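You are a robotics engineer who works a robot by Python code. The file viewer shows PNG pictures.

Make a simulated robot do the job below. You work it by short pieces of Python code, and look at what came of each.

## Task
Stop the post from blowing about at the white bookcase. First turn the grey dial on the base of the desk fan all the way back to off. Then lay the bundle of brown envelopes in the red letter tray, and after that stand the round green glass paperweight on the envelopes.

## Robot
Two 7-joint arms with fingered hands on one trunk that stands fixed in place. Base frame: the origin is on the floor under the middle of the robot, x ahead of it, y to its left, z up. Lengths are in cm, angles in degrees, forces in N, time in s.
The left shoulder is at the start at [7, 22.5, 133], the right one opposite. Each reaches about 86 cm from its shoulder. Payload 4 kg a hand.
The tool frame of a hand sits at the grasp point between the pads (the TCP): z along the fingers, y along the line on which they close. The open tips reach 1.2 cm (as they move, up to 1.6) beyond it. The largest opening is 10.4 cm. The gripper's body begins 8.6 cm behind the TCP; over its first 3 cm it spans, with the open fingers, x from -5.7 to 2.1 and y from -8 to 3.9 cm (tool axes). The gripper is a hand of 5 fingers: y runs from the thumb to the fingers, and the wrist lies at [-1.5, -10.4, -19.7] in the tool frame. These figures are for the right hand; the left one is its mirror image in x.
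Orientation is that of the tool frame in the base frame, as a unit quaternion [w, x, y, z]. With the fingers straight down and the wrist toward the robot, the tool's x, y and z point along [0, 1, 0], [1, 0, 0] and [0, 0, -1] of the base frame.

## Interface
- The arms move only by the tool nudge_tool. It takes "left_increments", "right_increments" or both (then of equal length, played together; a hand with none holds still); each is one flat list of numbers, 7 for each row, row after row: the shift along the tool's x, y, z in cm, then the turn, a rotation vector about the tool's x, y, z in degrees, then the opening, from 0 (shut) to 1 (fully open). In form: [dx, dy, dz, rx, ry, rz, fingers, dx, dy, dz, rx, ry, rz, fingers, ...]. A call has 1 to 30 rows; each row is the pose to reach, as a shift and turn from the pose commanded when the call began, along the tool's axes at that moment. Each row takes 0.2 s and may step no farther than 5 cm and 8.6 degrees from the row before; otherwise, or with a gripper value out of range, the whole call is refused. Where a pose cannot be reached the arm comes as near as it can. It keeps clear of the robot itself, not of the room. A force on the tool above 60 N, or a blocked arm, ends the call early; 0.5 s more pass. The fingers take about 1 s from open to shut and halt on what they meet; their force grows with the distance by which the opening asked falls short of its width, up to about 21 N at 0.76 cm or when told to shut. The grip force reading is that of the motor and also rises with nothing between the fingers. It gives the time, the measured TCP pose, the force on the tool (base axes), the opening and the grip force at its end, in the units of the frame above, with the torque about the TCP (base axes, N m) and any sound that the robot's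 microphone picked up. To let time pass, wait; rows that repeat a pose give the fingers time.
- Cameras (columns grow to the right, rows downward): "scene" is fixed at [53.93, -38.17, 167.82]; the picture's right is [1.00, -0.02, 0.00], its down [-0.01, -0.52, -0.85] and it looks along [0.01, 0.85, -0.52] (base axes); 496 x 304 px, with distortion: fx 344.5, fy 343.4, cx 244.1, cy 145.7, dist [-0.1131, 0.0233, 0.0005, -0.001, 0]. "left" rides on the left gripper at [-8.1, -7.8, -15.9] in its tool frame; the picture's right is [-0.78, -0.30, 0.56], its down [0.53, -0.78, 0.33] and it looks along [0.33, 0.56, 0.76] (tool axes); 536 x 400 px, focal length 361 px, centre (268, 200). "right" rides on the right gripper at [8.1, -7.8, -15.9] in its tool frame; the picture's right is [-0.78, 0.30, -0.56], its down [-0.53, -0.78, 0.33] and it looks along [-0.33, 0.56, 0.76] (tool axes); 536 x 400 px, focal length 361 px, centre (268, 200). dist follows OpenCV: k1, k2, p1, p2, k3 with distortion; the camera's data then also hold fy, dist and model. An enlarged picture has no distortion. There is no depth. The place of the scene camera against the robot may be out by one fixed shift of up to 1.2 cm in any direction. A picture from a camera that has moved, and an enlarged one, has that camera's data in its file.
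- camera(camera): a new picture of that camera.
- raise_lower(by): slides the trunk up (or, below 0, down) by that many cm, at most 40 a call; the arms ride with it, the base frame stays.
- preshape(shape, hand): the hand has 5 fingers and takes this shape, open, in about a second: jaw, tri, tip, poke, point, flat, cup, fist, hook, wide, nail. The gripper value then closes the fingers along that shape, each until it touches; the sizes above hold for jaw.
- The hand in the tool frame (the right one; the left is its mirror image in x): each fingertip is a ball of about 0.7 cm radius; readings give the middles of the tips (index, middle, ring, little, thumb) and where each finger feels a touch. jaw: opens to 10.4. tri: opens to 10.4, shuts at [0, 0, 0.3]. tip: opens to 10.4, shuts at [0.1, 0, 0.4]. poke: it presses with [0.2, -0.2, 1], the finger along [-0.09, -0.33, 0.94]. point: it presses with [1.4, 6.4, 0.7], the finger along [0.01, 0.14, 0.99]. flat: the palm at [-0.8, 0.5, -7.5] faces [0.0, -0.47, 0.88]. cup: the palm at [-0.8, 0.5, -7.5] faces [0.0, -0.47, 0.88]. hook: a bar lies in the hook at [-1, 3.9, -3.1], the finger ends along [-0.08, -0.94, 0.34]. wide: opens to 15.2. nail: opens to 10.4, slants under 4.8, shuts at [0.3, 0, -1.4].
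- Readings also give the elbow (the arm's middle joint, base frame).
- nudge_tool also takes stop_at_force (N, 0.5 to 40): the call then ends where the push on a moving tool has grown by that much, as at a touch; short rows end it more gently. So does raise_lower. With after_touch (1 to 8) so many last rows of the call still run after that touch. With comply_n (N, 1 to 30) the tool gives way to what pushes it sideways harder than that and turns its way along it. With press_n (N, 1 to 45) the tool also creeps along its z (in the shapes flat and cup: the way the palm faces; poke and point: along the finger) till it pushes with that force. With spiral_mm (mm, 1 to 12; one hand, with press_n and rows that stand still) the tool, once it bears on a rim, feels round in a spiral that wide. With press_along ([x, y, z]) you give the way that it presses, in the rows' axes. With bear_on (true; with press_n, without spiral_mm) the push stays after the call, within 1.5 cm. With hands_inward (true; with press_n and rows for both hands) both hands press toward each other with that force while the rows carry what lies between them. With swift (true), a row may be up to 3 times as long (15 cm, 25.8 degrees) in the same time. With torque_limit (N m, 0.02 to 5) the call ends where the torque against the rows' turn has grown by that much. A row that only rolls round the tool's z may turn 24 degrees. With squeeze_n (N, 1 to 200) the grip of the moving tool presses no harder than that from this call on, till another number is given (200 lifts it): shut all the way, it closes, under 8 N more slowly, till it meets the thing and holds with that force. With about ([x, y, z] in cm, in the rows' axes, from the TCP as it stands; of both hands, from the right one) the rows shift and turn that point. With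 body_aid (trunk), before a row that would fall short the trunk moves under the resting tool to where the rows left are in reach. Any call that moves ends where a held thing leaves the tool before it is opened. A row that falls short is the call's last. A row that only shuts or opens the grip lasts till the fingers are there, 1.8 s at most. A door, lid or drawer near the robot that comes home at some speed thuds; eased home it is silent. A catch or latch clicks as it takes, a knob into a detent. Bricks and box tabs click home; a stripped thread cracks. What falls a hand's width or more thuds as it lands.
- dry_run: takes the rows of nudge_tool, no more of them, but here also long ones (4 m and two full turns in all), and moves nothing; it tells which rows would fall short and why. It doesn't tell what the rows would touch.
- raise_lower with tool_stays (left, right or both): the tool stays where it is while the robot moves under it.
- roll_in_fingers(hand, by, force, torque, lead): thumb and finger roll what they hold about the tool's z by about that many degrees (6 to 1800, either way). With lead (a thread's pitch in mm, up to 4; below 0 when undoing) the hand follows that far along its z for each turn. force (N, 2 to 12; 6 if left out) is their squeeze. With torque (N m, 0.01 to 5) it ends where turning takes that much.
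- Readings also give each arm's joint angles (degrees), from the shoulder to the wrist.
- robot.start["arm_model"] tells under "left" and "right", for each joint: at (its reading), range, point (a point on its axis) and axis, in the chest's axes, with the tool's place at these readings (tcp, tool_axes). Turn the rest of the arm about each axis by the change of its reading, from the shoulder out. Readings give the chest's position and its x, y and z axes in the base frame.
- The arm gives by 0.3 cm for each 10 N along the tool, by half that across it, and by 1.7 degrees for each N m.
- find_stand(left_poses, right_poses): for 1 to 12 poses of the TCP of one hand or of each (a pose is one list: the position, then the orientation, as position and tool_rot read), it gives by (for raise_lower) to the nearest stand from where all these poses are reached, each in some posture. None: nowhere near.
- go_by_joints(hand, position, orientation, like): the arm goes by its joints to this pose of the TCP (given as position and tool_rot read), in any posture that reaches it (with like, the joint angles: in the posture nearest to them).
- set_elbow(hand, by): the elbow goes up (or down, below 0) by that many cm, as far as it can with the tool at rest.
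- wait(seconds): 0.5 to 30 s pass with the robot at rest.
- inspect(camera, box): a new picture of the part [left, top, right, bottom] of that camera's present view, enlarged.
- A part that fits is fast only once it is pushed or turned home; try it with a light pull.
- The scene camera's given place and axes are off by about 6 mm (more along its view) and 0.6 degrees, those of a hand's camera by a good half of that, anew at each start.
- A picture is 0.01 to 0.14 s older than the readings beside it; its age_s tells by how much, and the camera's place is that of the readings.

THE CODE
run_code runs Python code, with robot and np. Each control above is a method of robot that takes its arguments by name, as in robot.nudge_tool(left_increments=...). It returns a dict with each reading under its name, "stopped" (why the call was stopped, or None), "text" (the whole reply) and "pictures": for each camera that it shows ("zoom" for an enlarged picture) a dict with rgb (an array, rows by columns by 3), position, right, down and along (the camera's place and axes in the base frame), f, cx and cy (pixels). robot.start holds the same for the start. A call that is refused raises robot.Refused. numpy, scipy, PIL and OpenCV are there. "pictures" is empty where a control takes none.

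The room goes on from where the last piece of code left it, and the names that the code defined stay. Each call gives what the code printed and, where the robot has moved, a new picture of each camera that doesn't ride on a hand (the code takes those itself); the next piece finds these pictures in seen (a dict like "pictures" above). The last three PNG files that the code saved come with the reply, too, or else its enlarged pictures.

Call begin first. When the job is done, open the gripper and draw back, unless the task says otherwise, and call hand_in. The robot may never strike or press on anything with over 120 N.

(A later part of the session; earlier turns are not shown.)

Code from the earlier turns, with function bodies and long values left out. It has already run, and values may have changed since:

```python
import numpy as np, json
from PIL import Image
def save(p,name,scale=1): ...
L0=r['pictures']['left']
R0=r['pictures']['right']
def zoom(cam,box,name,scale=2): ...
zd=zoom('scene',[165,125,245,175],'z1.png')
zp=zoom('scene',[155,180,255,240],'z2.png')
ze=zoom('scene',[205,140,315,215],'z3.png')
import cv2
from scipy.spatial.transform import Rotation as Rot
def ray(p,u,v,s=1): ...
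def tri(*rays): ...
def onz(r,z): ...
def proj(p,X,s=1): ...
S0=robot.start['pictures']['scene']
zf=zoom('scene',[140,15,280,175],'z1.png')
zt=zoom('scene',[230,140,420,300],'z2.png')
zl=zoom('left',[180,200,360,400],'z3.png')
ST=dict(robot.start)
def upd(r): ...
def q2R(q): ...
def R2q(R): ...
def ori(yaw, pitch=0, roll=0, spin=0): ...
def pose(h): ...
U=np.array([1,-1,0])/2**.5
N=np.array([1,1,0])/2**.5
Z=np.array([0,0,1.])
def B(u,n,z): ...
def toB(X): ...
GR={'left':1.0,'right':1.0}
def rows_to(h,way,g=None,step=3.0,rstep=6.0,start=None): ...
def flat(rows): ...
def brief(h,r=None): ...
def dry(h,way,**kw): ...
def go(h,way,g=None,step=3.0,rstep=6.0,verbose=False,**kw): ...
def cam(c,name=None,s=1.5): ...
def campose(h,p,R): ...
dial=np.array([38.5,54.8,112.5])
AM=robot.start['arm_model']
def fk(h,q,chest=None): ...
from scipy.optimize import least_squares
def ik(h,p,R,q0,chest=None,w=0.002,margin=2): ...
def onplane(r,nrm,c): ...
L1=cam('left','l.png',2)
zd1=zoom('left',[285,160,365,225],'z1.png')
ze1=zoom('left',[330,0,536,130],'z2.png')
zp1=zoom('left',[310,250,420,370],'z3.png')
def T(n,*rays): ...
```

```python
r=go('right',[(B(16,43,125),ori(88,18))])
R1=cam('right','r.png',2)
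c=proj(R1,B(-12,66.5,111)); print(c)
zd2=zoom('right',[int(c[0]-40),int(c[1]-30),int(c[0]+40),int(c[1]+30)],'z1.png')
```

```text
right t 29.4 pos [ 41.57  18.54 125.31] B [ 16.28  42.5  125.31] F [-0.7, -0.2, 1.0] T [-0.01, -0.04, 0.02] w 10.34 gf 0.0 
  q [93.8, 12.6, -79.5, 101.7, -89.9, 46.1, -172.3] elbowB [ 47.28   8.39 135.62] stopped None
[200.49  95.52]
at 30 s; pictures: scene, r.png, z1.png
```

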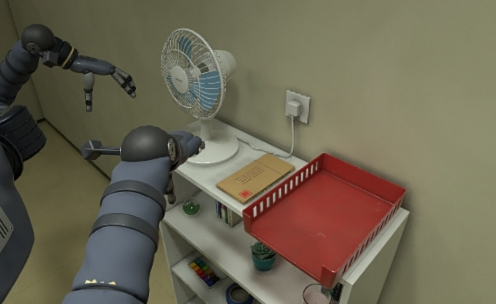

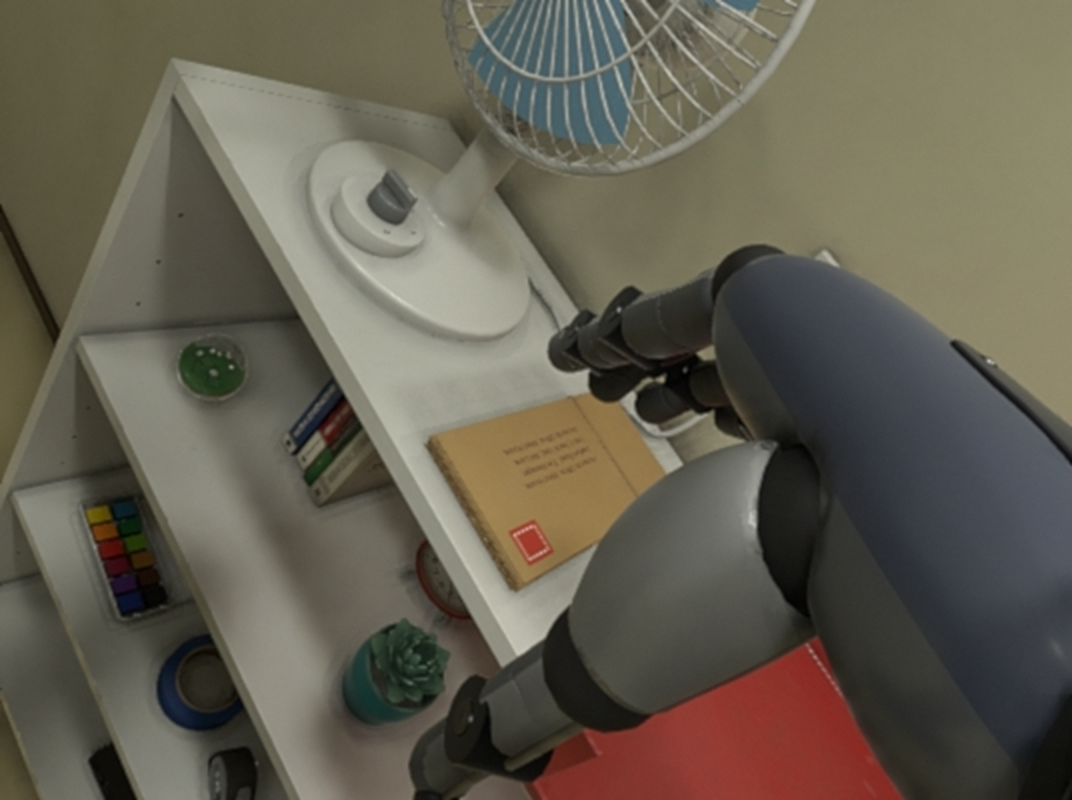

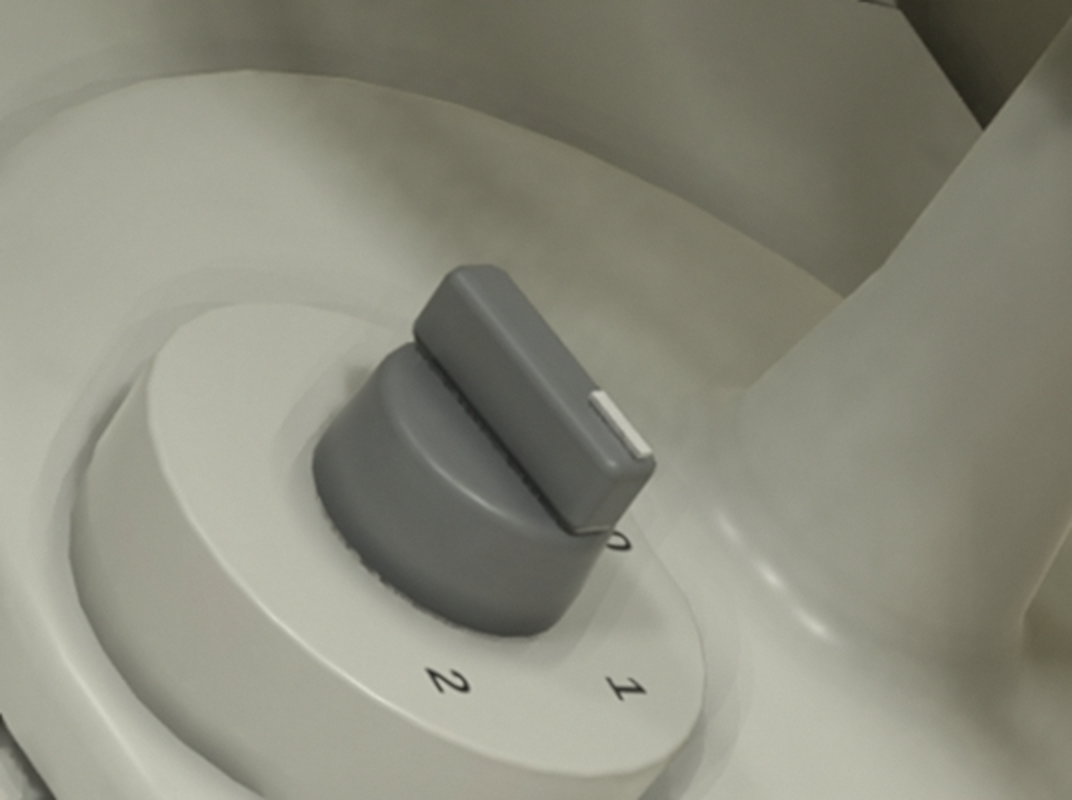

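```python
OBS={}
def ob(n,*l): OBS.setdefault(n,[]).extend(l)
ob('d1',('L',zd1,580,157,2),('L',zl,397,320,2),('S',zd,425,274,2),('R',zd2,626,688,2))
ob('d2',('L',zd1,731,270,2),('L',zl,448,343,2),('S',zd,345,315,2),('R',zd2,448,681,2))
ob('d0',('S',zd,409,222,2),('R',zd2,617,542,2))
ob('mo',('L',zd1,452,136,2),('R',zd2,644,455,2),('S',zd,364,189,2))
ob('mi',('L',zd1,411,207,2),('R',zd2,597,393,2),('S',zd,338,179,2))
ob('tail',('L',zd1,312,376,2),('R',zd2,477,267,2),('S',zd,282,162,2))
ob('FR',('L',ze1,998,196,2),('L',L0,509,194,1.5),('S',ze,368,502,2),('R',R0,32,113,1.5),('R',R1,523,586,2))
ob('FL',('L',ze1,659,574,2),('S',ze,137,358,2),('R',R1,435,436,2))
ob('BL',('L',ze1,66,357,2),('S',ze,557,103,2))
ob('BR',('L',ze1,302,81,2),('S',ze,779,215,2),('L',L0,354,186,1.5))
ob('stamp',('L',ze1,835,247,2),('L',L0,479,210,1.5),('S',ze,377,435,2),('R',R1,531,542,2))
ob('pw',('L',zp1,535,286,2),('S',zp,366,268,2),('R',R1,212,368,2))
ob('shelfL',('L',zp1,640,735,2),('S',zp,61,358,2),('R',R1,79,336,2))
ob('topFL',('L',L1,552,677,2),('R',R1,172,58,2))
ob('trayFLret',('S',zt,210,279,2),('L',L0,583,84,1.5),('R',R0,187,154,1.5))
ob('trayFRret',('S',zt,476,460,2),('R',R0,383,154,1.5))
ob('trayBL',('S',zt,476,48,2),('L',L0,318,120,1.5))
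ob('hub',('L',L1,398,150,2),('S',zf,382,253,2))
CORR={k:np.zeros(6) for k in 'LRS'}
def corr(p,c,C=None):
    d=(CORR if C is None else C)[c]
    M=np.array([p['right'],p['down'],p['along']]).T
    M2=M@Rot.from_rotvec(np.radians(d[3:])).as_matrix()
    q=dict(p); q['position']=np.array(p['position'])+M@d[:3]; q['right'],q['down'],q['along']=M2.T
    return q
def ba(show=True):
    global CORR,PT
    names=list(OBS); X0=[tri(*[ray(*o[1:]) for o in OBS[n]])[0] for n in names]
    sig=dict(L=[.25,.25,.35,.3,.3,.3],R=[.25,.25,.35,.3,.3,.3],S=[.8,.8,1.0,.5,.5,.5])
    def f(x):
        C={k:x[6*i:6*i+6] for i,k in enumerate('LRS')}; res=[C[k]/sig[k] for k in 'LRS']
        for j,n in enumerate(names):
            X=x[18+3*j:21+3*j]
            for c,p,u,v,s in OBS[n]:
                o,d=ray(corr(p,c,C),u,v,s); dist=np.linalg.norm(X-o)
                res.append(np.cross(X-o,d)/np.hypot(0.08,2.0/s/p['f']*dist))
        return np.concatenate(res)
    s=least_squares(f,np.r_[np.zeros(18),np.ravel(X0)],loss='soft_l1')
    CORR={k:s.x[6*i:6*i+6] for i,k in enumerate('LRS')}
    PT={n:s.x[18+3*j:21+3*j] for j,n in enumerate(names)}
    if show:
        print(CORR)
        for n in names: print(n,toB(PT[n]),tri(*[ray(corr(o[1],o[0]),*o[2:]) for o in OBS[n]])[1])
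ba()
def cr(c,p,u,v,s): return ray(corr(p,c),u,v,s)
```

```text
{'L': array([-0.06, -0.12,  0.07,  0.02, -0.02, -0.24]), 'R': array([-0.13,  0.03, -0.  , -0.08, -0.11, -0.22]), 'S': array([ 0.03, -0.09,  0.93, -0.86, -0.17,  0.21])}
d1 [ -9.88  67.56 108.72] [0.06 0.08 0.03 0.01]
d2 [ -9.89  64.9  108.7 ] [0.06 0.12 0.05 0.01]
d0 [-11.98  68.72 108.89] [0. 0.]
mo [-10.79  66.52 111.38] [0.01 0.02 0.01]
mi [-11.61  66.31 111.42] [0.05 0.03 0.02]
tail [-13.57  65.97 111.24] [0.06 0.02 0.04]
FR [ 16.49  60.95 106.22] [0.13 0.21 0.06 0.22 0.04]
FL [  5.41  60.8  106.31] [0.07 0.12 0.05]
BL [  5.48  83.16 106.24] [0.03 0.03]
BR [ 16.51  83.2  106.24] [0.03 0.03 0.05]
stamp [ 14.44  63.46 106.32] [0.09 0.17 0.04 0.12]
pw [-21.3   69.71  74.8 ] [0.02 0.07 0.1 ]
shelfL [-28.35  59.57  72.28] [0.03 0.07 0.09]
topFL [-30.17  58.84 104.89] [0.01 0.01]
trayFLret [ 25.1   54.09 111.47] [0.07 0.09 0.1 ]
trayFRret [ 44.8   54.27 111.19] [0.01 0.01]
trayBL [ 22.74  88.12 111.71] [0.01 0.01]
hub [-12.29  64.29 131.82] [0. 0.]
at 30 s; pictures: none, as the robot has not moved
```

```python
def fitcircle(obs,x0):
    th=np.linspace(0,2*np.pi,720)
    def pts(x):
        a,t=np.radians(x[4:6]); nn=np.cos(t)*(-np.cos(a)*N+np.sin(a)*U)+np.sin(t)*Z
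        e1=np.cross(Z,nn);e1/=np.linalg.norm(e1);e2=np.cross(nn,e1)
        return B(*x[:3])+x[3]*(np.outer(np.cos(th),e1)+np.outer(np.sin(th),e2))
    rays=[cr(c,p,u,v,s) for c,p,s,l in obs for u,v in l]
    def f(x):
        P=pts(x); return [np.linalg.norm(np.cross(P-o,d),axis=1).min() for o,d in rays]
    s=least_squares(f,x0,diff_step=1e-3,loss='soft_l1',f_scale=.2); print(s.x,np.round(s.fun,2)); return s.x
outer=fitcircle([('L',L1,2,[(22,60),(60,220),(110,280),(170,325)]),('S',zf,2,[(400,60),(450,80),(500,135),(530,200),(546,280),(540,350),(515,390),(360,78)]),('R',R1,2,[(810,5),(780,60),(740,103),(690,142),(640,163),(590,170),(540,160)])],[-12,69,132,13,1,3])
inner=fitcircle([('L',L1,2,[(183,140),(205,15),(200,215),(500,278),(550,205),(565,110),(540,20)]),('S',zf,2,[(365,139),(420,170),(455,240),(462,300),(445,350),(420,357),(370,320),(335,250),(325,190),(340,148)]),('R',R1,2,[(475,25),(490,55),(520,75),(560,79),(600,68),(640,45),(680,5)])],[-12,65,132,8,1,3])
for c,p,l in [('L',zd1,[(290,362),(440,137),(337,385),(483,160)]),('R',zd2,[(457,270),(608,468),(497,267),(655,460)])]:
    P=[toB(onz(cr(c,p,u,v,2),111.3)) for u,v in l]; print(np.array(P),[np.degrees(np.arctan2(*(P[i+1]-P[i])[[1,0]])) for i in (0,2)])
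P=[toB(onz(cr('L',zd1,u,v,2),110.2)) for u,v in [(392,420),(530,217)]];print(P,np.degrees(np.arctan2(*(P[1]-P[0])[[1,0]])))
P=[toB(onz(cr('R',zd2,u,v,2),110.2)) for u,v in [(417,343),(568,528)]];print(P,np.degrees(np.arctan2(*(P[1]-P[0])[[1,0]])))
```

```text
[-12.32  69.05 131.67  13.23  -0.29   0.04] [0.07 0.25 0.1  0.12 0.03 0.03 0.05 0.06 0.08 0.08 0.19 0.1  0.08 0.17
 0.02 0.07 0.14 0.14 0.05]
[-12.32  65.21 131.57   8.42  -0.37   0.01] [0.18 0.06 0.04 0.03 0.02 0.03 0.04 0.05 0.16 0.06 0.08 0.03 0.12 0.26
 0.15 0.17 0.24 0.09 0.29 0.12 0.14 0.19 0.04 0.21]
[[-13.61  66.2  111.3 ]
 [-10.87  66.72 111.3 ]
 [-13.48  65.48 111.3 ]
 [-10.79  66.05 111.3 ]] [np.float64(10.896585960575052), np.float64(11.810531255290602)]
[[-13.42  65.57 111.3 ]
 [-10.62  65.94 111.3 ]
 [-13.55  66.24 111.3 ]
 [-10.8   66.77 111.3 ]] [np.float64(7.546808963263796), np.float64(11.03072782733532)]
[array([-13.37,  65.62, 110.2 ]), array([-10.86,  66.06, 110.2 ])] 10.094176868490097
[array([-13.45,  65.73, 110.2 ]), array([-10.8 ,  66.25, 110.2 ])] 11.051064050845618
at 30 s; pictures: none, as the robot has not moved
```

```python
def grip(h,g,n=1,**kw):
    GR[h]=g
    r=upd(robot.nudge_tool(**{h+'_increments':[0,0,0,0,0,0,float(g)]*n},**kw)); return r
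for sh in ('tri','tip'):
    r=upd(robot.preshape(shape=sh,hand='left')); print(sh,ST['left_fingertips'])
    for g in (0.3,0.08):
        grip('left',g,2); print(g,ST['left_grip_width'],ST['left_fingertips'])
    grip('left',0.3)
    z=zoom('scene',[20,20,170,130],f'{sh}.png')
cam('left','l.png')
```

```text
tri [[-0.81, 5.83, 0.32], [0.9, 5.92, 0.42], [2.5, -0.69, -5.24], [3.72, -0.86, -5.7], [0.03, -6.02, 0.18]]
0.3 3.08 [[-0.98, 2.18, 0.44], [0.99, 2.33, 0.33], [2.5, -0.64, -5.48], [3.58, -0.8, -6.11], [0.02, -2.37, 0.29]]
0.08 0.86 [[-0.91, 1.11, 0.48], [0.92, 1.11, 0.45], [2.46, -0.73, -5.61], [3.74, -0.77, -6.25], [0.0, -1.16, 0.19]]
tip [[-0.07, 5.78, 0.21], [0.89, -0.38, -4.27], [2.55, -0.73, -5.5], [3.74, -0.77, -6.25], [-0.01, -5.79, 0.1]]
0.3 3.02 [[-0.03, 2.24, 0.36], [0.82, -0.42, -4.61], [2.55, -0.73, -5.5], [3.56, -0.77, -6.17], [0.05, -2.22, 0.36]]
0.08 0.65 [[-0.11, 1.11, 0.45], [0.82, -0.42, -4.61], [2.55, -0.73, -5.5], [3.56, -0.77, -6.17], [0.04, -1.18, 0.27]]
at 44 s; pictures: scene, tri.png, tip.png, l.png
```

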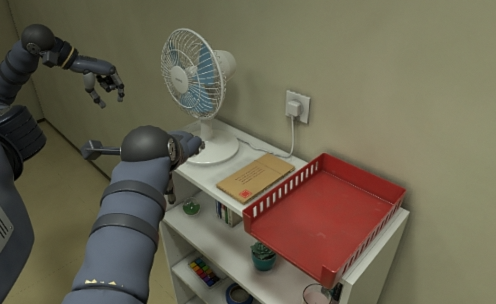

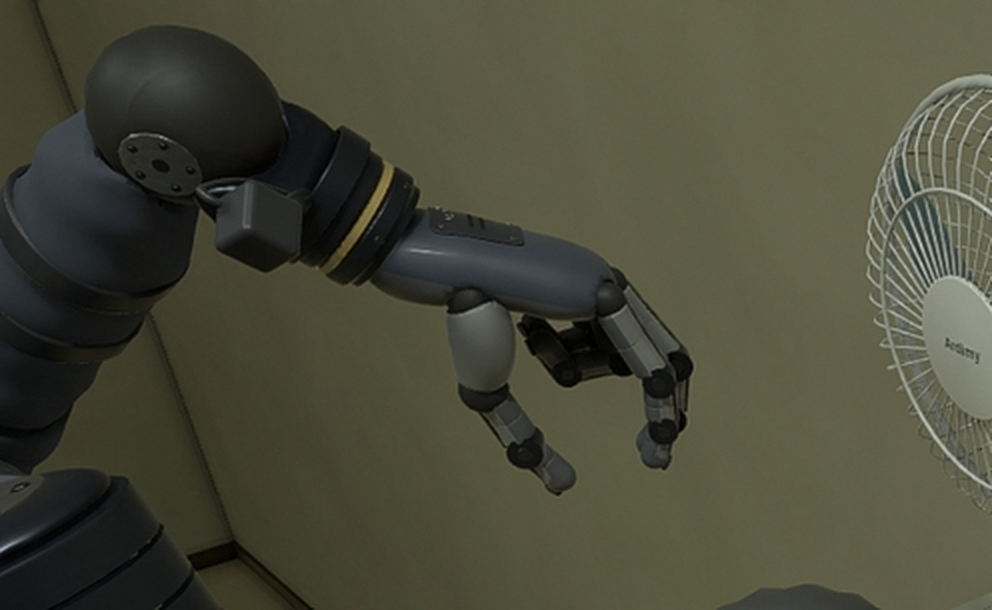

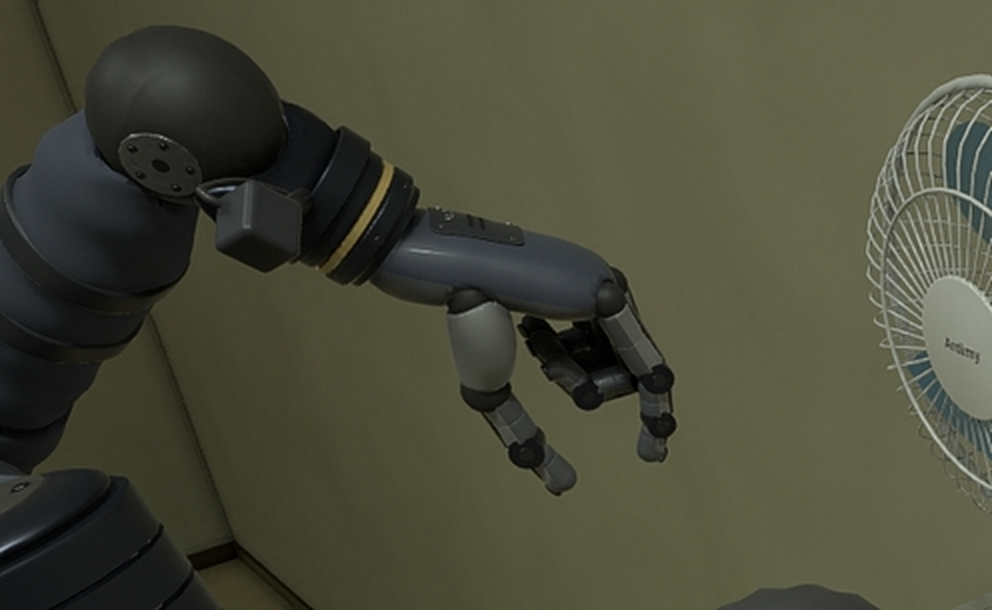

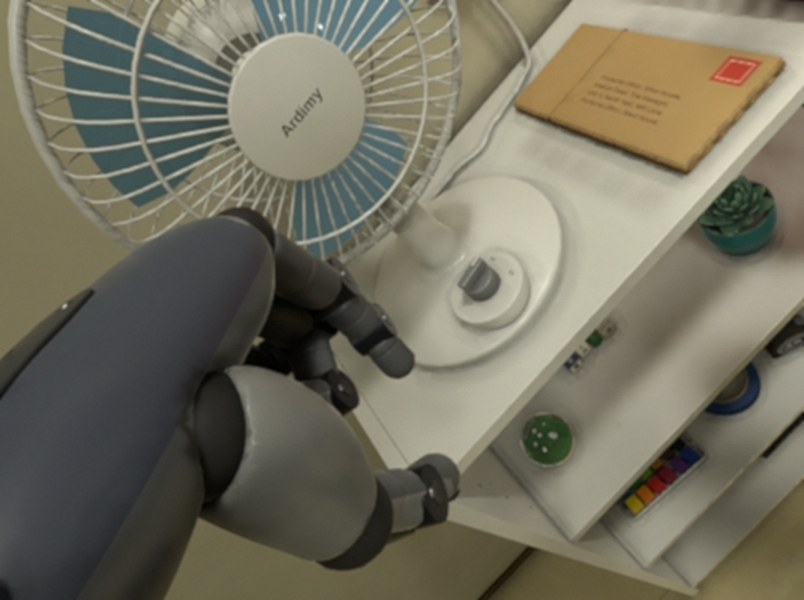

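```python
p,R=pose('left')
def totool(u,v,x):
    o,d=cr('S',z,u,v,2); X=onplane((o,d),R[:,0],p@R[:,0]+x); return R.T@(X-p), np.linalg.norm(X-o)/z['f']/2
for n,a in dict(MCP=(609,297,-1.2),PIP=(657,381,-.7),DIP=(659,425,-.3),tip=(652,447,0),tb=(468,300,-1),tM=(485,398,-.5),tI=(525,453,0),tt=(562,478,0),cam=(260,228,-8.1),wr=(185,105,1.5),midPIP=(588,395,1),ring=(365,215,1.5),back=(480,212,1.5)).items(): print(n,*totool(*a))
```

```text
MCP [-1.2   2.61 -8.4 ] 0.05250780593677213
PIP [-0.7   3.3  -3.52] 0.05371990196590887
DIP [-0.3   2.62 -1.13] 0.0544290456128069
tip [-0.    1.91  0.01] 0.0548316239041321
tb [ -1.    -3.31 -10.04] 0.05239695894005194
tM [-0.5  -4.43 -5.16] 0.05359783839985988
tI [-0.   -3.82 -1.71] 0.054544383679751736
tt [ 0.   -2.69  0.13] 0.054912120263010206
cam [ -8.1   -9.05 -17.35] 0.04771587967641771
wr [  1.5  -10.79 -20.56] 0.052688776695925164
midPIP [ 1.   -0.03 -3.22] 0.05467588417113375
ring [  1.5   -6.05 -14.25] 0.05319152733734099
back [  1.5   -1.38 -13.03] 0.05322070157861462
at 44 s; pictures: none, as the robot has not moved
```

```python
def seg(a,b,ra,rb,n=4): return [list(np.array(a)*(1-t)+np.array(b)*t)+[ra*(1-t)+rb*t] for t in np.linspace(0,1,n)]
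BODY=[]
for x,y,zz in [(-1.2,2.9,-8.1),(.8,3,-8.1),(2.7,2.7,-8.3),(4.5,2.2,-8.6)]:
    BODY+=seg((x,y,zz),(.8*x+.3,-3.5,-12),1.25,1.8,5)
BODY+=seg((-1,-2.9,-9.7),(-.5,-4,-4.9),1.8,1.5,3)+seg((1.5,-6,-13.7),(1.5,-10.4,-19.7),3.8,5.2,4)+[[-8.1,-8.4,-16.8,2.7]]
TIPF=seg((-1.2,2.9,-8.1),(-.7,4,-3.3),1.1,1.05)+seg((-.7,4,-3.3),(-.3,3.4,-.9),1.0,.85,3)+seg((-.5,-4.2,-4.9),(0,-3.8,-1.4),1.2,.95)
for x,y,zz in [(.9,.4,-3),(2.6,-.3,-3.8),(4,-.3,-4.4)]: TIPF+=seg((x,2.8,-8.2),(x,y,zz),1.1,1.05)
HAND=np.array(BODY+TIPF)
prof=np.array([(0,64.2),(3.2,64.2),(8.6,64.9),(11,65.9),(12.6,67.3),(13.65,68.7),(13.65,69.5),(12,72.5),(6,75),(5,84)])
PP=np.vstack([np.linspace(prof[i],prof[i+1],15) for i in range(len(prof)-1)])
from matplotlib.path import Path
poly=Path(np.vstack([prof,[(0,84)]]))
def fanclear(P,rad):
    Pb=np.c_[P@U,P@N,P[:,2]]
    rr=np.c_[np.hypot(Pb[:,0]+12.3,Pb[:,2]-131.6),Pb[:,1]]
    d=np.linalg.norm(rr[:,None]-PP[None],axis=2).min(1)*np.where(poly.contains_points(rr),-1,1)-rad
    post=np.hypot(Pb[:,0]+12.3,Pb[:,1]-74.5)-2.2-rad
    rb=np.hypot(Pb[:,0]+12.3,Pb[:,1]-72); rp=np.hypot(Pb[:,0]+12.15,Pb[:,1]-66.15)
    low=Pb[:,2]-rad-np.where(rp<3.6+rad,108.7,np.where(rb<10+rad,107.5,104.9))
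    return d.min(),post.min(),low.min()
def handclear(p,R,H=HAND): return fanclear(p+H[:,:3]@R.T,H[:,3])
DC=B(-12.15,66.14,109.6)
print('rows: heading in B; cols: roll'); rolls=[-50,-40,-30,-20,0,20,30,40,50,60]; print(rolls)
for pitch in (0,10):
  print('pitch',pitch)
  for hd in range(-60,241,20):
    print(hd,np.array([min(handclear(DC-0.35*ori(hd-45,pitch,ro)[:,2],ori(hd-45,pitch,ro))) for ro in rolls]).round(1))
```

```text
Traceback (most recent call last):
  File "code16", line 12, in <module>
    from matplotlib.path import Path
ModuleNotFoundError: No module named 'matplotlib'
at 44 s; pictures: none, as the robot has not moved
```

```python
cont=np.vstack([prof,[(0,84)],[(-5,84)],[(-5,64.2)]]).astype(np.float32)
def fanclear(P,rad):
    Pb=np.c_[P@U,P@N,P[:,2]]
    rr=np.c_[np.hypot(Pb[:,0]+12.3,Pb[:,2]-131.6),Pb[:,1]]
    d=np.array([-cv2.pointPolygonTest(cont,(float(a),float(b)),True) for a,b in rr])-rad
    post=np.hypot(Pb[:,0]+12.3,Pb[:,1]-74.5)-2.2-rad
    rb=np.hypot(Pb[:,0]+12.3,Pb[:,1]-72); rp=np.hypot(Pb[:,0]+12.15,Pb[:,1]-66.15)
    low=Pb[:,2]-rad-np.where(rp<3.6+rad,108.7,np.where(rb<10+rad,107.5,104.9))
    return d.min(),post.min(),low.min()
def handclear(p,R,H=HAND): return fanclear(p+H[:,:3]@R.T,H[:,3])
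DC=B(-12.15,66.14,109.6)
print('rows: heading in B; cols: roll'); rolls=[-50,-40,-30,-20,0,20,30,40,50,60]; print(rolls)
for pitch in (0,10):
  print('pitch',pitch)
  for hd in range(-60,241,20):
    print(hd,np.array([min(handclear(DC-0.35*ori(hd-45,pitch,ro)[:,2],ori(hd-45,pitch,ro))[:2]) for ro in rolls]).round(1))
print([round(handclear(DC-0.35*ori(0,0,ro)[:,2],ori(0,0,ro))[2],1) for ro in rolls])
```

```text
rows: heading in B; cols: roll
[-50, -40, -30, -20, 0, 20, 30, 40, 50, 60]
pitch 0
-60 [-2.9 -4.9 -4.8 -6.5 -6.9 -7.  -5.9 -3.2 -0.4  2. ]
-40 [-3.5 -3.8 -5.1 -6.3 -6.4 -6.8 -3.5 -0.5  1.7  3.4]
-20 [-3.2 -3.6 -6.2 -4.9 -7.8 -3.7 -1.   1.2  2.8  3.7]
0 [-3.5 -5.3 -5.2 -4.4 -6.9 -2.2 -0.4  1.3  2.9  3.8]
20 [-4.  -4.7 -3.1 -5.7 -4.1 -2.1 -0.8  0.7  2.3  3.8]
40 [-2.5 -1.7 -3.3 -3.8 -3.2 -2.3 -1.4 -0.1  1.5  3.1]
60 [ 0.4 -0.8 -1.6 -1.9 -2.4 -2.5 -1.9 -0.9  0.4  1.8]
80 [ 1.  -0.1 -1.  -1.4 -1.6 -2.4 -2.2 -1.6 -0.7  0.5]
100 [ 1.9  0.7 -0.4 -1.1 -1.6 -2.1 -2.4 -2.2 -1.6 -0.3]
120 [ 3.   1.7  0.5 -0.5 -1.7 -1.9 -2.3 -2.6 -2.1 -0.6]
140 [ 4.2  2.8  1.5  0.1 -2.3 -3.1 -3.7 -3.2 -2.3 -1.1]
160 [ 5.3  3.3  0.3 -2.5 -3.6 -5.9 -5.5 -3.9 -2.9 -3.3]
180 [ 4.1  0.9 -2.2 -5.3 -4.1 -7.2 -4.8 -3.7 -3.2 -3.3]
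200 [ 1.6 -1.6 -4.9 -5.9 -7.2 -5.8 -5.  -3.7 -3.5 -3.2]
220 [-1.3 -4.6 -6.2 -4.5 -7.9 -5.7 -6.1 -4.7 -2.6 -2. ]
240 [-4.  -5.1 -4.7 -5.6 -6.7 -8.1 -6.2 -3.8 -2.4 -0.7]
pitch 10
-60 [-1.5 -2.7 -2.1 -4.6 -4.  -4.4 -3.7 -2.3 -0.2  2. ]
-40 [-2.4 -2.8 -3.3 -3.7 -4.2 -4.9 -2.6 -0.5  1.7  3.2]
-20 [-3.4 -3.5 -3.8 -3.6 -5.3 -2.9 -1.   1.   2.8  3.6]
0 [-2.8 -3.2 -3.2 -3.1 -4.6 -1.9 -0.5  1.1  2.8  3.9]
20 [-2.6 -2.5 -2.4 -3.3 -2.9 -1.8 -0.6  0.8  2.5  4.1]
40 [-0.3 -0.6 -1.6 -1.5 -2.3 -1.8 -0.8  0.4  1.9  3.4]
60 [ 0.9 -0.4 -1.1 -1.3 -1.6 -1.6 -1.  -0.   1.1  2.4]
80 [ 1.2  0.  -0.7 -1.  -1.1 -1.4 -1.1 -0.6  0.1  1.1]
100 [ 2.   0.9  0.1 -0.6 -1.  -1.2 -1.4 -1.3 -0.9 -0.1]
120 [ 3.2  1.9  0.9 -0.1 -1.2 -1.3 -1.5 -1.8 -1.7 -0.8]
140 [ 4.3  3.   1.7  0.5 -1.2 -1.5 -1.7 -2.2 -2.1 -0.7]
160 [ 5.1  3.8  2.3 -0.1 -1.3 -3.  -3.2 -2.8 -2.4 -2.7]
180 [ 5.2  2.2 -0.6 -3.  -2.2 -4.6 -3.5 -3.1 -3.1 -3. ]
200 [ 2.4 -0.7 -3.6 -3.5 -5.2 -4.2 -3.9 -3.3 -3.3 -2.9]
220 [-0.5 -3.  -3.2 -2.4 -5.1 -4.  -3.9 -3.5 -3.5 -2.4]
240 [-1.  -1.9 -1.3 -3.  -4.2 -5.3 -4.4 -3.1 -2.2 -0.8]
[np.float64(1.0), np.float64(1.2), np.float64(1.3), np.float64(1.3), np.float64(1.3), np.float64(1.1), np.float64(1.0), np.float64(0.8), np.float64(0.6), np.float64(0.4)]
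at 44 s; pictures: none, as the robot has not moved
```

```python
def dpose(hd,roll=55,pitch=0,c=None,back=0):
    R=ori(hd-45,pitch,roll); c=DC if c is None else c
    return c-(0.35+back)*R[:,2],R
q=ST['left_joint angles']
for hd in (-35,-15,5,25,45,55):
    p,R=dpose(hd); q,e=ik('left',p,R,q); print(hd,q,round(e,2),np.array(handclear(p,R)),'elbow',toB(fk('left',q)[2][3]),'wrist',toB(fk('left',q)[2][5]))
p,R=dpose(-35)
way=[(B(-18,52,124),ori(-10,5,25)),(B(-15,57,117),R),dpose(-35,back=4),(p,R)]
dry('left',way+[dpose(h) for h in (-15,5,25,45)],step=5,rstep=8.5)
```

```text
-35 [ 155.08  138.81 -121.42  100.5   102.8   -82.36 -124.85] 0.0 [3.07 5.12 0.52] elbow [-33.66  30.77 110.88] wrist [-29.64  59.37 122.33]
-15 [ 149.09  145.   -121.31  115.07   88.15  -64.75 -105.26] 0.0 [3.25 6.44 0.52] elbow [-34.19  26.44 109.94] wrist [-26.28  53.8  122.33]
5 [ 142.44  145.   -126.84  126.72   60.23  -50.2   -71.98] 0.0 [3.34 6.73 0.52] elbow [-35.88  24.62 111.39] wrist [-21.2   49.71 122.33]
25 [ 149.09  145.   -137.74  133.54   24.64  -59.9   -39.05] 0.0 [2.97 5.79 0.52] elbow [-33.79  26.42 109.53] wrist [-15.04  47.61 122.34]
45 [ 158.48  145.   -145.    134.52    8.31  -75.73  -24.59] 2.02 [1.98 4.55 0.52] elbow [-30.8   29.18 107.69] wrist [-11.39  47.74 123.29]
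55 [ 161.63  145.   -145.    134.1     6.14  -81.81  -20.62] 4.02 [1.38 3.93 0.52] elbow [-29.81  30.17 107.28] wrist [-11.09  48.27 124.2 ]
29 rows: every row is in reach
left fingertips at the last pose, as now bent (base frame): [[40.4, 55.5, 109.2], [37.9, 51.9, 112.9], [37.6, 52.1, 114.7], [37.5, 52.2, 116.0], [35.9, 55.5, 109.3]]
at 46 s; pictures: scene
```

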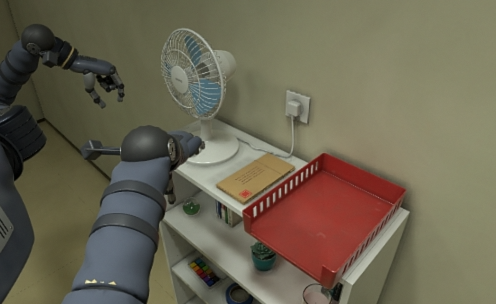

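```python
rng=np.random.default_rng(0)
def margin(h,q):
    rg=np.array(AM[h]['range']); return np.minimum(q-rg[:,0],rg[:,1]-q)
def ikbest(h,p,R,chest=None,n=14,q0s=None):
    rg=np.array(AM[h]['range']); out=[]
    for i in range(n):
        q0=rg[:,0]+(rg[:,1]-rg[:,0])*rng.uniform(.15,.85,7)
        q,e=ik(h,p,R,q0,chest)
        if e<.1: out.append((margin(h,q).min(),q))
    out.sort(key=lambda a:-a[0]); return out
for dz in (0,10):
    ch=np.array([0,0,133+dz]); print('dz',dz)
    q=[-10,45,40,100,100,-80,-120]
    for hd in (-35,-15,5,25,45,55):
        p,R=dpose(hd); q,e=ik('left',p,R,q,ch); print(hd,q,round(e,2),'elbow',toB(fk('left',q,ch)[2][3]))
    p,R=dpose(5)
    for m,q in ikbest('left',p,R,ch)[:6]: print('  ',round(m),q,toB(fk('left',q,ch)[2][3]))
print(ST['chest position'],ST['left_joint angles'],ST['trunk travel left (down, up)'])
```

```text
dz 0
-35 [ -20.99   39.28   59.01  100.25   99.81  -85.91 -124.48] 0.0 elbow [-32.19  31.05 109.82]
-15 [ -21.26   30.03   60.    114.84   82.66  -74.59 -106.47] 0.0 elbow [-30.14  27.15 106.84]
5 [-16.19  21.27  56.25 126.49  56.73 -70.92 -86.94] 0.0 elbow [-25.71  25.23 103.76]
25 [ -6.81  12.43  48.49 133.31  25.55 -73.93 -71.81] 0.0 elbow [-18.77  25.17 101.18]
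45 [  3.28   4.4   39.11 133.44  -6.75 -76.5  -60.64] 0.0 elbow [-11.22  25.96 100.35]
55 [  8.09   1.21  35.19 130.88 -22.09 -77.11 -54.75] 0.0 elbow [ -7.85  26.59 100.61]
   18 [  84.7   121.56 -109.54  126.46   16.65  -14.38   -0.54] [-42.6   30.34 133.8 ]
   18 [ 65.42 119.08 -98.65 126.47 -20.43 -14.78  42.43] [-41.31  32.61 138.7 ]
   18 [  67.81  119.27 -100.04  126.47  -16.38  -14.39   37.68] [-41.52  32.33 138.14]
   18 [ -33.36   32.24   53.11  126.49 -120.01   53.91  104.82] [-34.18  24.45 109.76]
   18 [  12.64    6.11   68.04  126.49 -136.13   97.08   71.67] [ -9.19  30.2  101.36]
   18 [ -28.86   29.36   53.57  126.49 -120.52   58.31  101.73] [-32.2   24.48 107.95]
dz 10
-35 [ -21.92   34.     51.14   91.49   98.34  -79.97 -139.21] 0.0 elbow [-31.09  28.65 117.99]
-15 [ -22.95   23.14   52.87  105.85   82.73  -66.09 -121.97] 0.0 elbow [-28.57  23.65 115.18]
5 [ -17.38   10.96   52.18  116.87   56.96  -59.75 -103.46] 0.0 elbow [-22.45  20.44 112.02]
25 [ -6.07  -2.87  51.41 123.09  26.86 -58.45 -90.73] 0.0 elbow [-12.5   19.2  110.03]
45 [  8.03 -16.01  52.59 123.21  -3.57 -52.96 -81.63] 0.0 elbow [ -1.58  19.53 111.34]
55 [ 15.28 -21.    54.24 120.9  -19.6  -48.33 -74.31] 0.0 elbow [  2.97  20.21 113.04]
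   27 [  6.61 105.42 -69.5  116.82 120.4   41.56 -90.62] [-33.87  43.6  150.03]
   27 [  49.41  104.71 -103.5   116.85  -57.84  -31.66   79.26] [-37.58  40.04 146.89]
   27 [ -21.58   14.31   49.48  116.86 -121.87   55.01   80.12] [-25.14  20.3  113.16]
   27 [-21.81  14.49  49.36 116.86  58.19 -54.76 -99.69] [-25.28  20.29 113.23]
   27 [-38.99  30.59  40.48 116.86  58.66 -34.22 -81.89] [-35.13  22.01 120.5 ]
   25 [  -3.17    1.78   62.13  116.87   51.46  -74.27 -114.73] [-13.57  22.2  110.09]
[0.01, 0.07, 132.81] [105.9, 137.9, -50.5, 143.5, 101.0, -89.8, 30.0] [-82.5, 11.5]
at 46 s; pictures: none, as the robot has not moved
```

```python
def pathposes(h,way,step=2,rstep=5):
    p0,R0_=pose(h)
    return [(p0+R0_@np.array(r[:3]),R0_@Rot.from_rotvec(r[3:6],degrees=True).as_matrix()) for r in rows_to(h,way,step=step,rstep=rstep)]
p,R=dpose(-35)
way=[(B(-18,52,124),ori(-10,5,25)),(B(-15,57,118),R),(dpose(-35,back=6)[0]+Z*1,R)]
print(np.array([handclear(*a) for a in pathposes('left',way)]).min(0))
dry('left',way,step=3,rstep=6)
go('left',way,g=0.42)
print(Rot.from_matrix(pose('left')[1].T@R).as_rotvec(degrees=True))
L2=cam('left','l.png',2); R2=cam('right','r.png',2)
```

```text
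[ 3.95 10.01  8.76]
23 rows: every row is in reach
left fingertips at the last pose, as now bent (base frame): [[33.9, 52.5, 113.7], [29.8, 54.4, 117.4], [30.0, 54.7, 119.1], [30.1, 54.8, 120.4], [33.0, 56.9, 113.7]]
left t 53.7 pos [ 33.04  54.81 113.88] B [-15.39  62.12 113.88] F [0.4, 0.0, -0.6] T [0.0, -0.01, 0.02] w 4.34 gf 0.0 
  q [136.8, 137.0, -110.3, 106.6, 114.8, -77.9, -124.2] elbowB [-38.24  27.24 115.88] stopped None
[-0.13  0.37  0.  ]
at 55 s; pictures: scene, l.png, r.png
```

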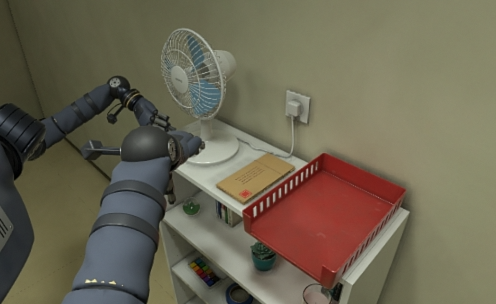

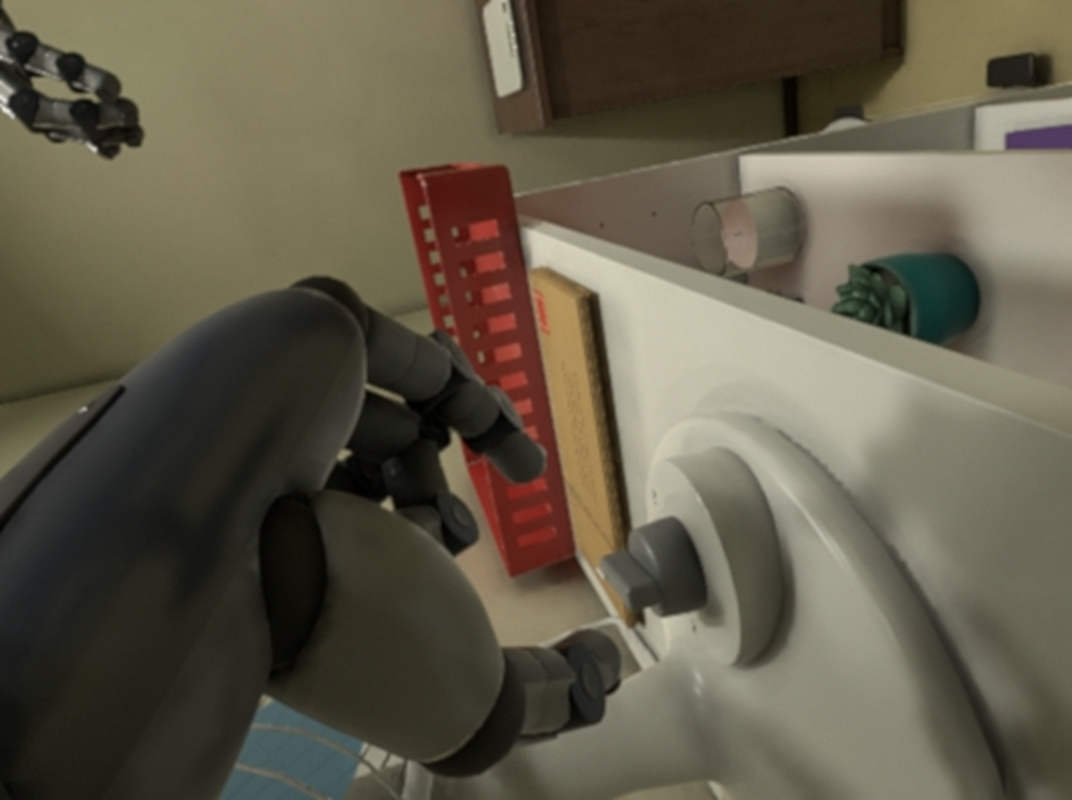

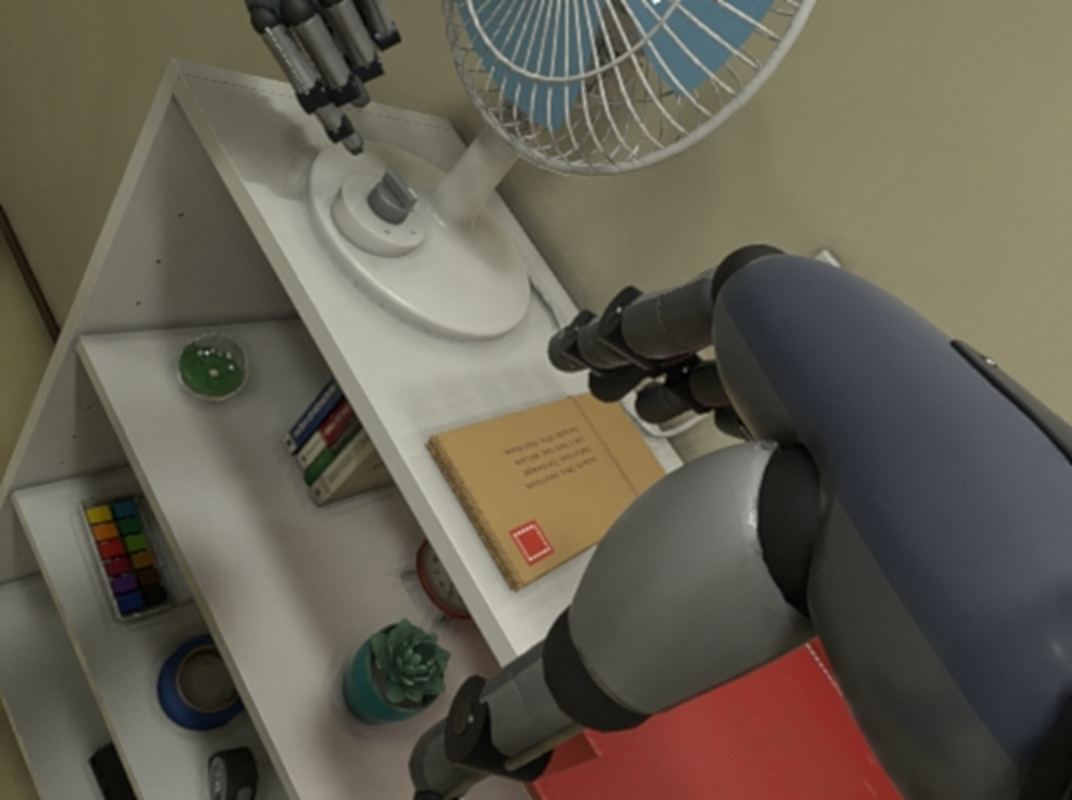

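```python
from PIL import ImageDraw
def tips(h):
    p,R=pose(h); return p+np.array(ST[h+'_fingertips'])@R.T
def overlay(c,pic,name,lines=(),balls=(),s=2):
    pc=corr(pic,c); im=Image.fromarray(np.asarray(pic['rgb']).astype(np.uint8)); im=im.resize((im.width*s,im.height*s),Image.LANCZOS); d=ImageDraw.Draw(im)
    for L in lines: d.line([tuple(proj(pc,X,s)) for X in L],fill=(255,0,255),width=1)
    for X,r in balls:
        u,v=proj(pc,X,s); rr=r*pc['f']*s/((X-pc['position'])@pc['along']); d.ellipse([u-rr,v-rr,u+rr,v+rr],outline=(0,255,0))
    im.save(name)
def circ(u,n,z,r): return [B(u+r*np.cos(t),n+r*np.sin(t),z) for t in np.linspace(0,2*np.pi,40)]
def barline(a,u=-12.15,n=66.14,z=111.35):
    e=np.array([np.cos(np.radians(a)),np.sin(np.radians(a))]); f=np.array([-e[1],e[0]])
    return [B(*(np.array([u,n])+e*i*1.45+f*j*.42),z) for i,j in [(1,1),(1,-1),(-1,-1),(-1,1),(1,1)]]
def zoomat(c,X,w,name=None):
    h={'L':'left','R':'right','S':'scene'}[c]
    pc=S0 if c=='S' else campose(h,*pose(h)); u,v=proj(pc,X); W,H=(496,304) if c=='S' else (536,400)
    hh=w*H/W; l=int(np.clip(u-w/2,0,W-w)); t=int(np.clip(v-hh/2,0,H-hh))
    z=robot.inspect(camera=h,box=[l,t,l+int(w),t+int(hh)])['pictures']['zoom']
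    if name: save(z,name,2)
    return z
dl=[circ(-12.15,66.14,108.72,1.5),circ(-12.15,66.14,110.2,1.45),barline(11)]
zd3=zoomat('L',DC+Z*2,200); overlay('L',zd3,'z1.png',dl,[(tips('left')[i],.7) for i in (0,4)])
zd4=zoomat('R',DC+Z*2,90); overlay('R',zd4,'z2.png',dl,[(tips('left')[i],.7) for i in (0,4)])
```

```text
at 57 s; pictures: z1.png, z2.png
```

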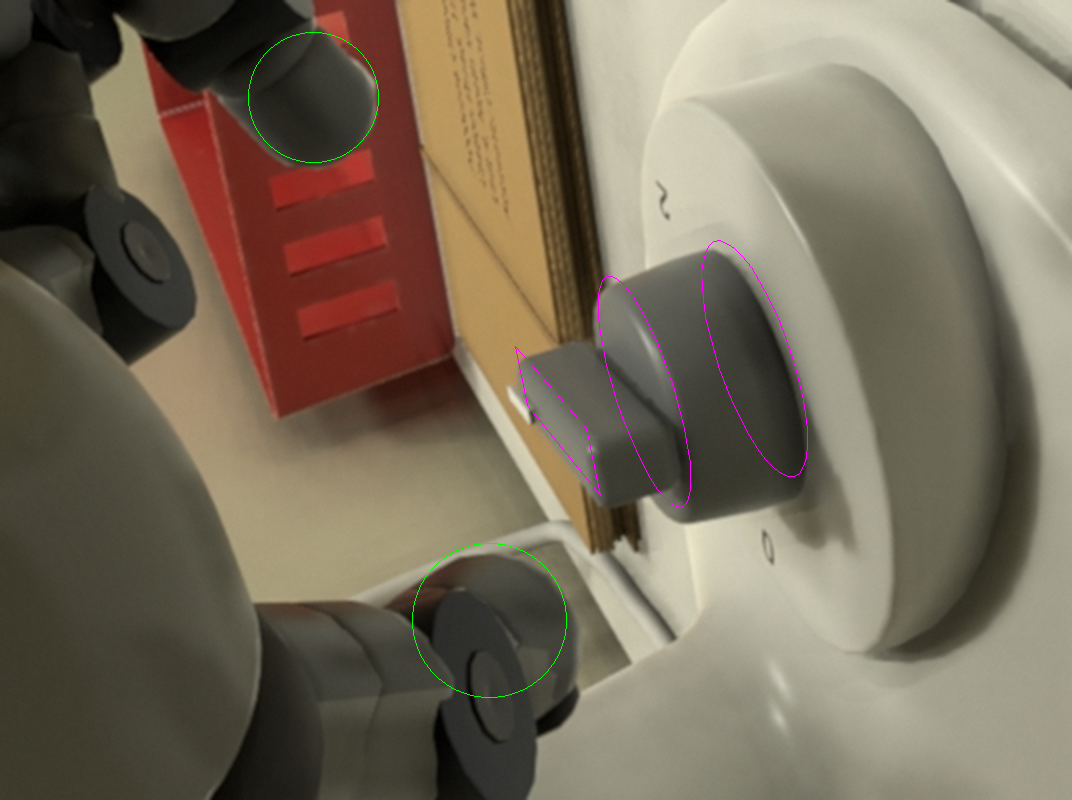

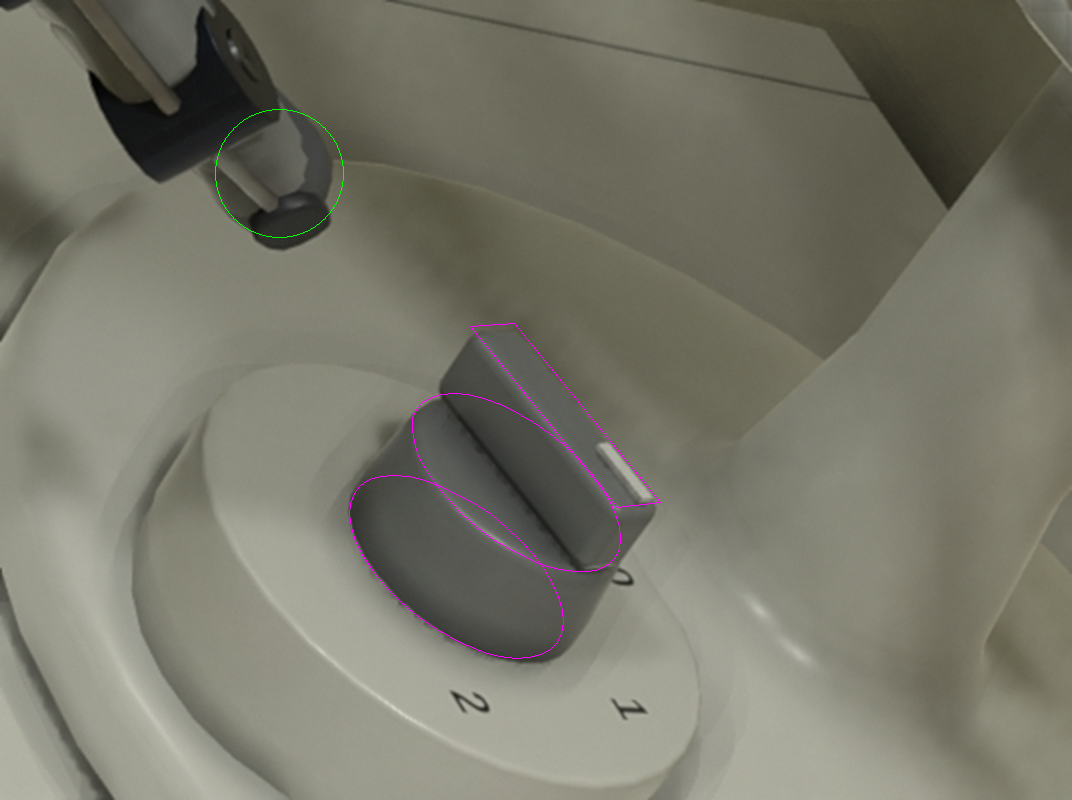

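```python
DC=B(-12.17,66.25,109.65)
p,R=dpose(-35)
go('left',[(p+Z*2.2-R[:,2]*1,R),(p+Z*1,R),(p,R)],step=1.0,stop_at_force=3)
print(np.array([toB(t) for t in tips('left')]))
dl=[circ(-12.17,66.25,108.72,1.5),circ(-12.17,66.25,110.2,1.45),barline(11,-12.17,66.25)]
zd3=zoomat('L',DC+Z*1,220,'z1.png')
zd4=zoomat('R',DC+Z*3,130,'z2.png')
```

```text
left t 62.8 pos [ 38.13  55.22 109.93] B [-12.08  66.01 109.93] F [-0.6, 1.0, -0.3] T [-0.03, 0.02, 0.02] w 4.34 gf 0.1 
  q [142.4, 133.1, -122.6, 100.7, 112.4, -70.8, -128.3] elbowB [-37.64  30.21 115.72] stopped None
[[ -9.57  64.67 109.69]
 [-14.32  63.51 113.23]
 [-14.43  63.9  115.16]
 [-14.45  63.94 116.37]
 [-14.4   67.91 109.74]]
at 64 s; pictures: scene, z1.png, z2.png
```

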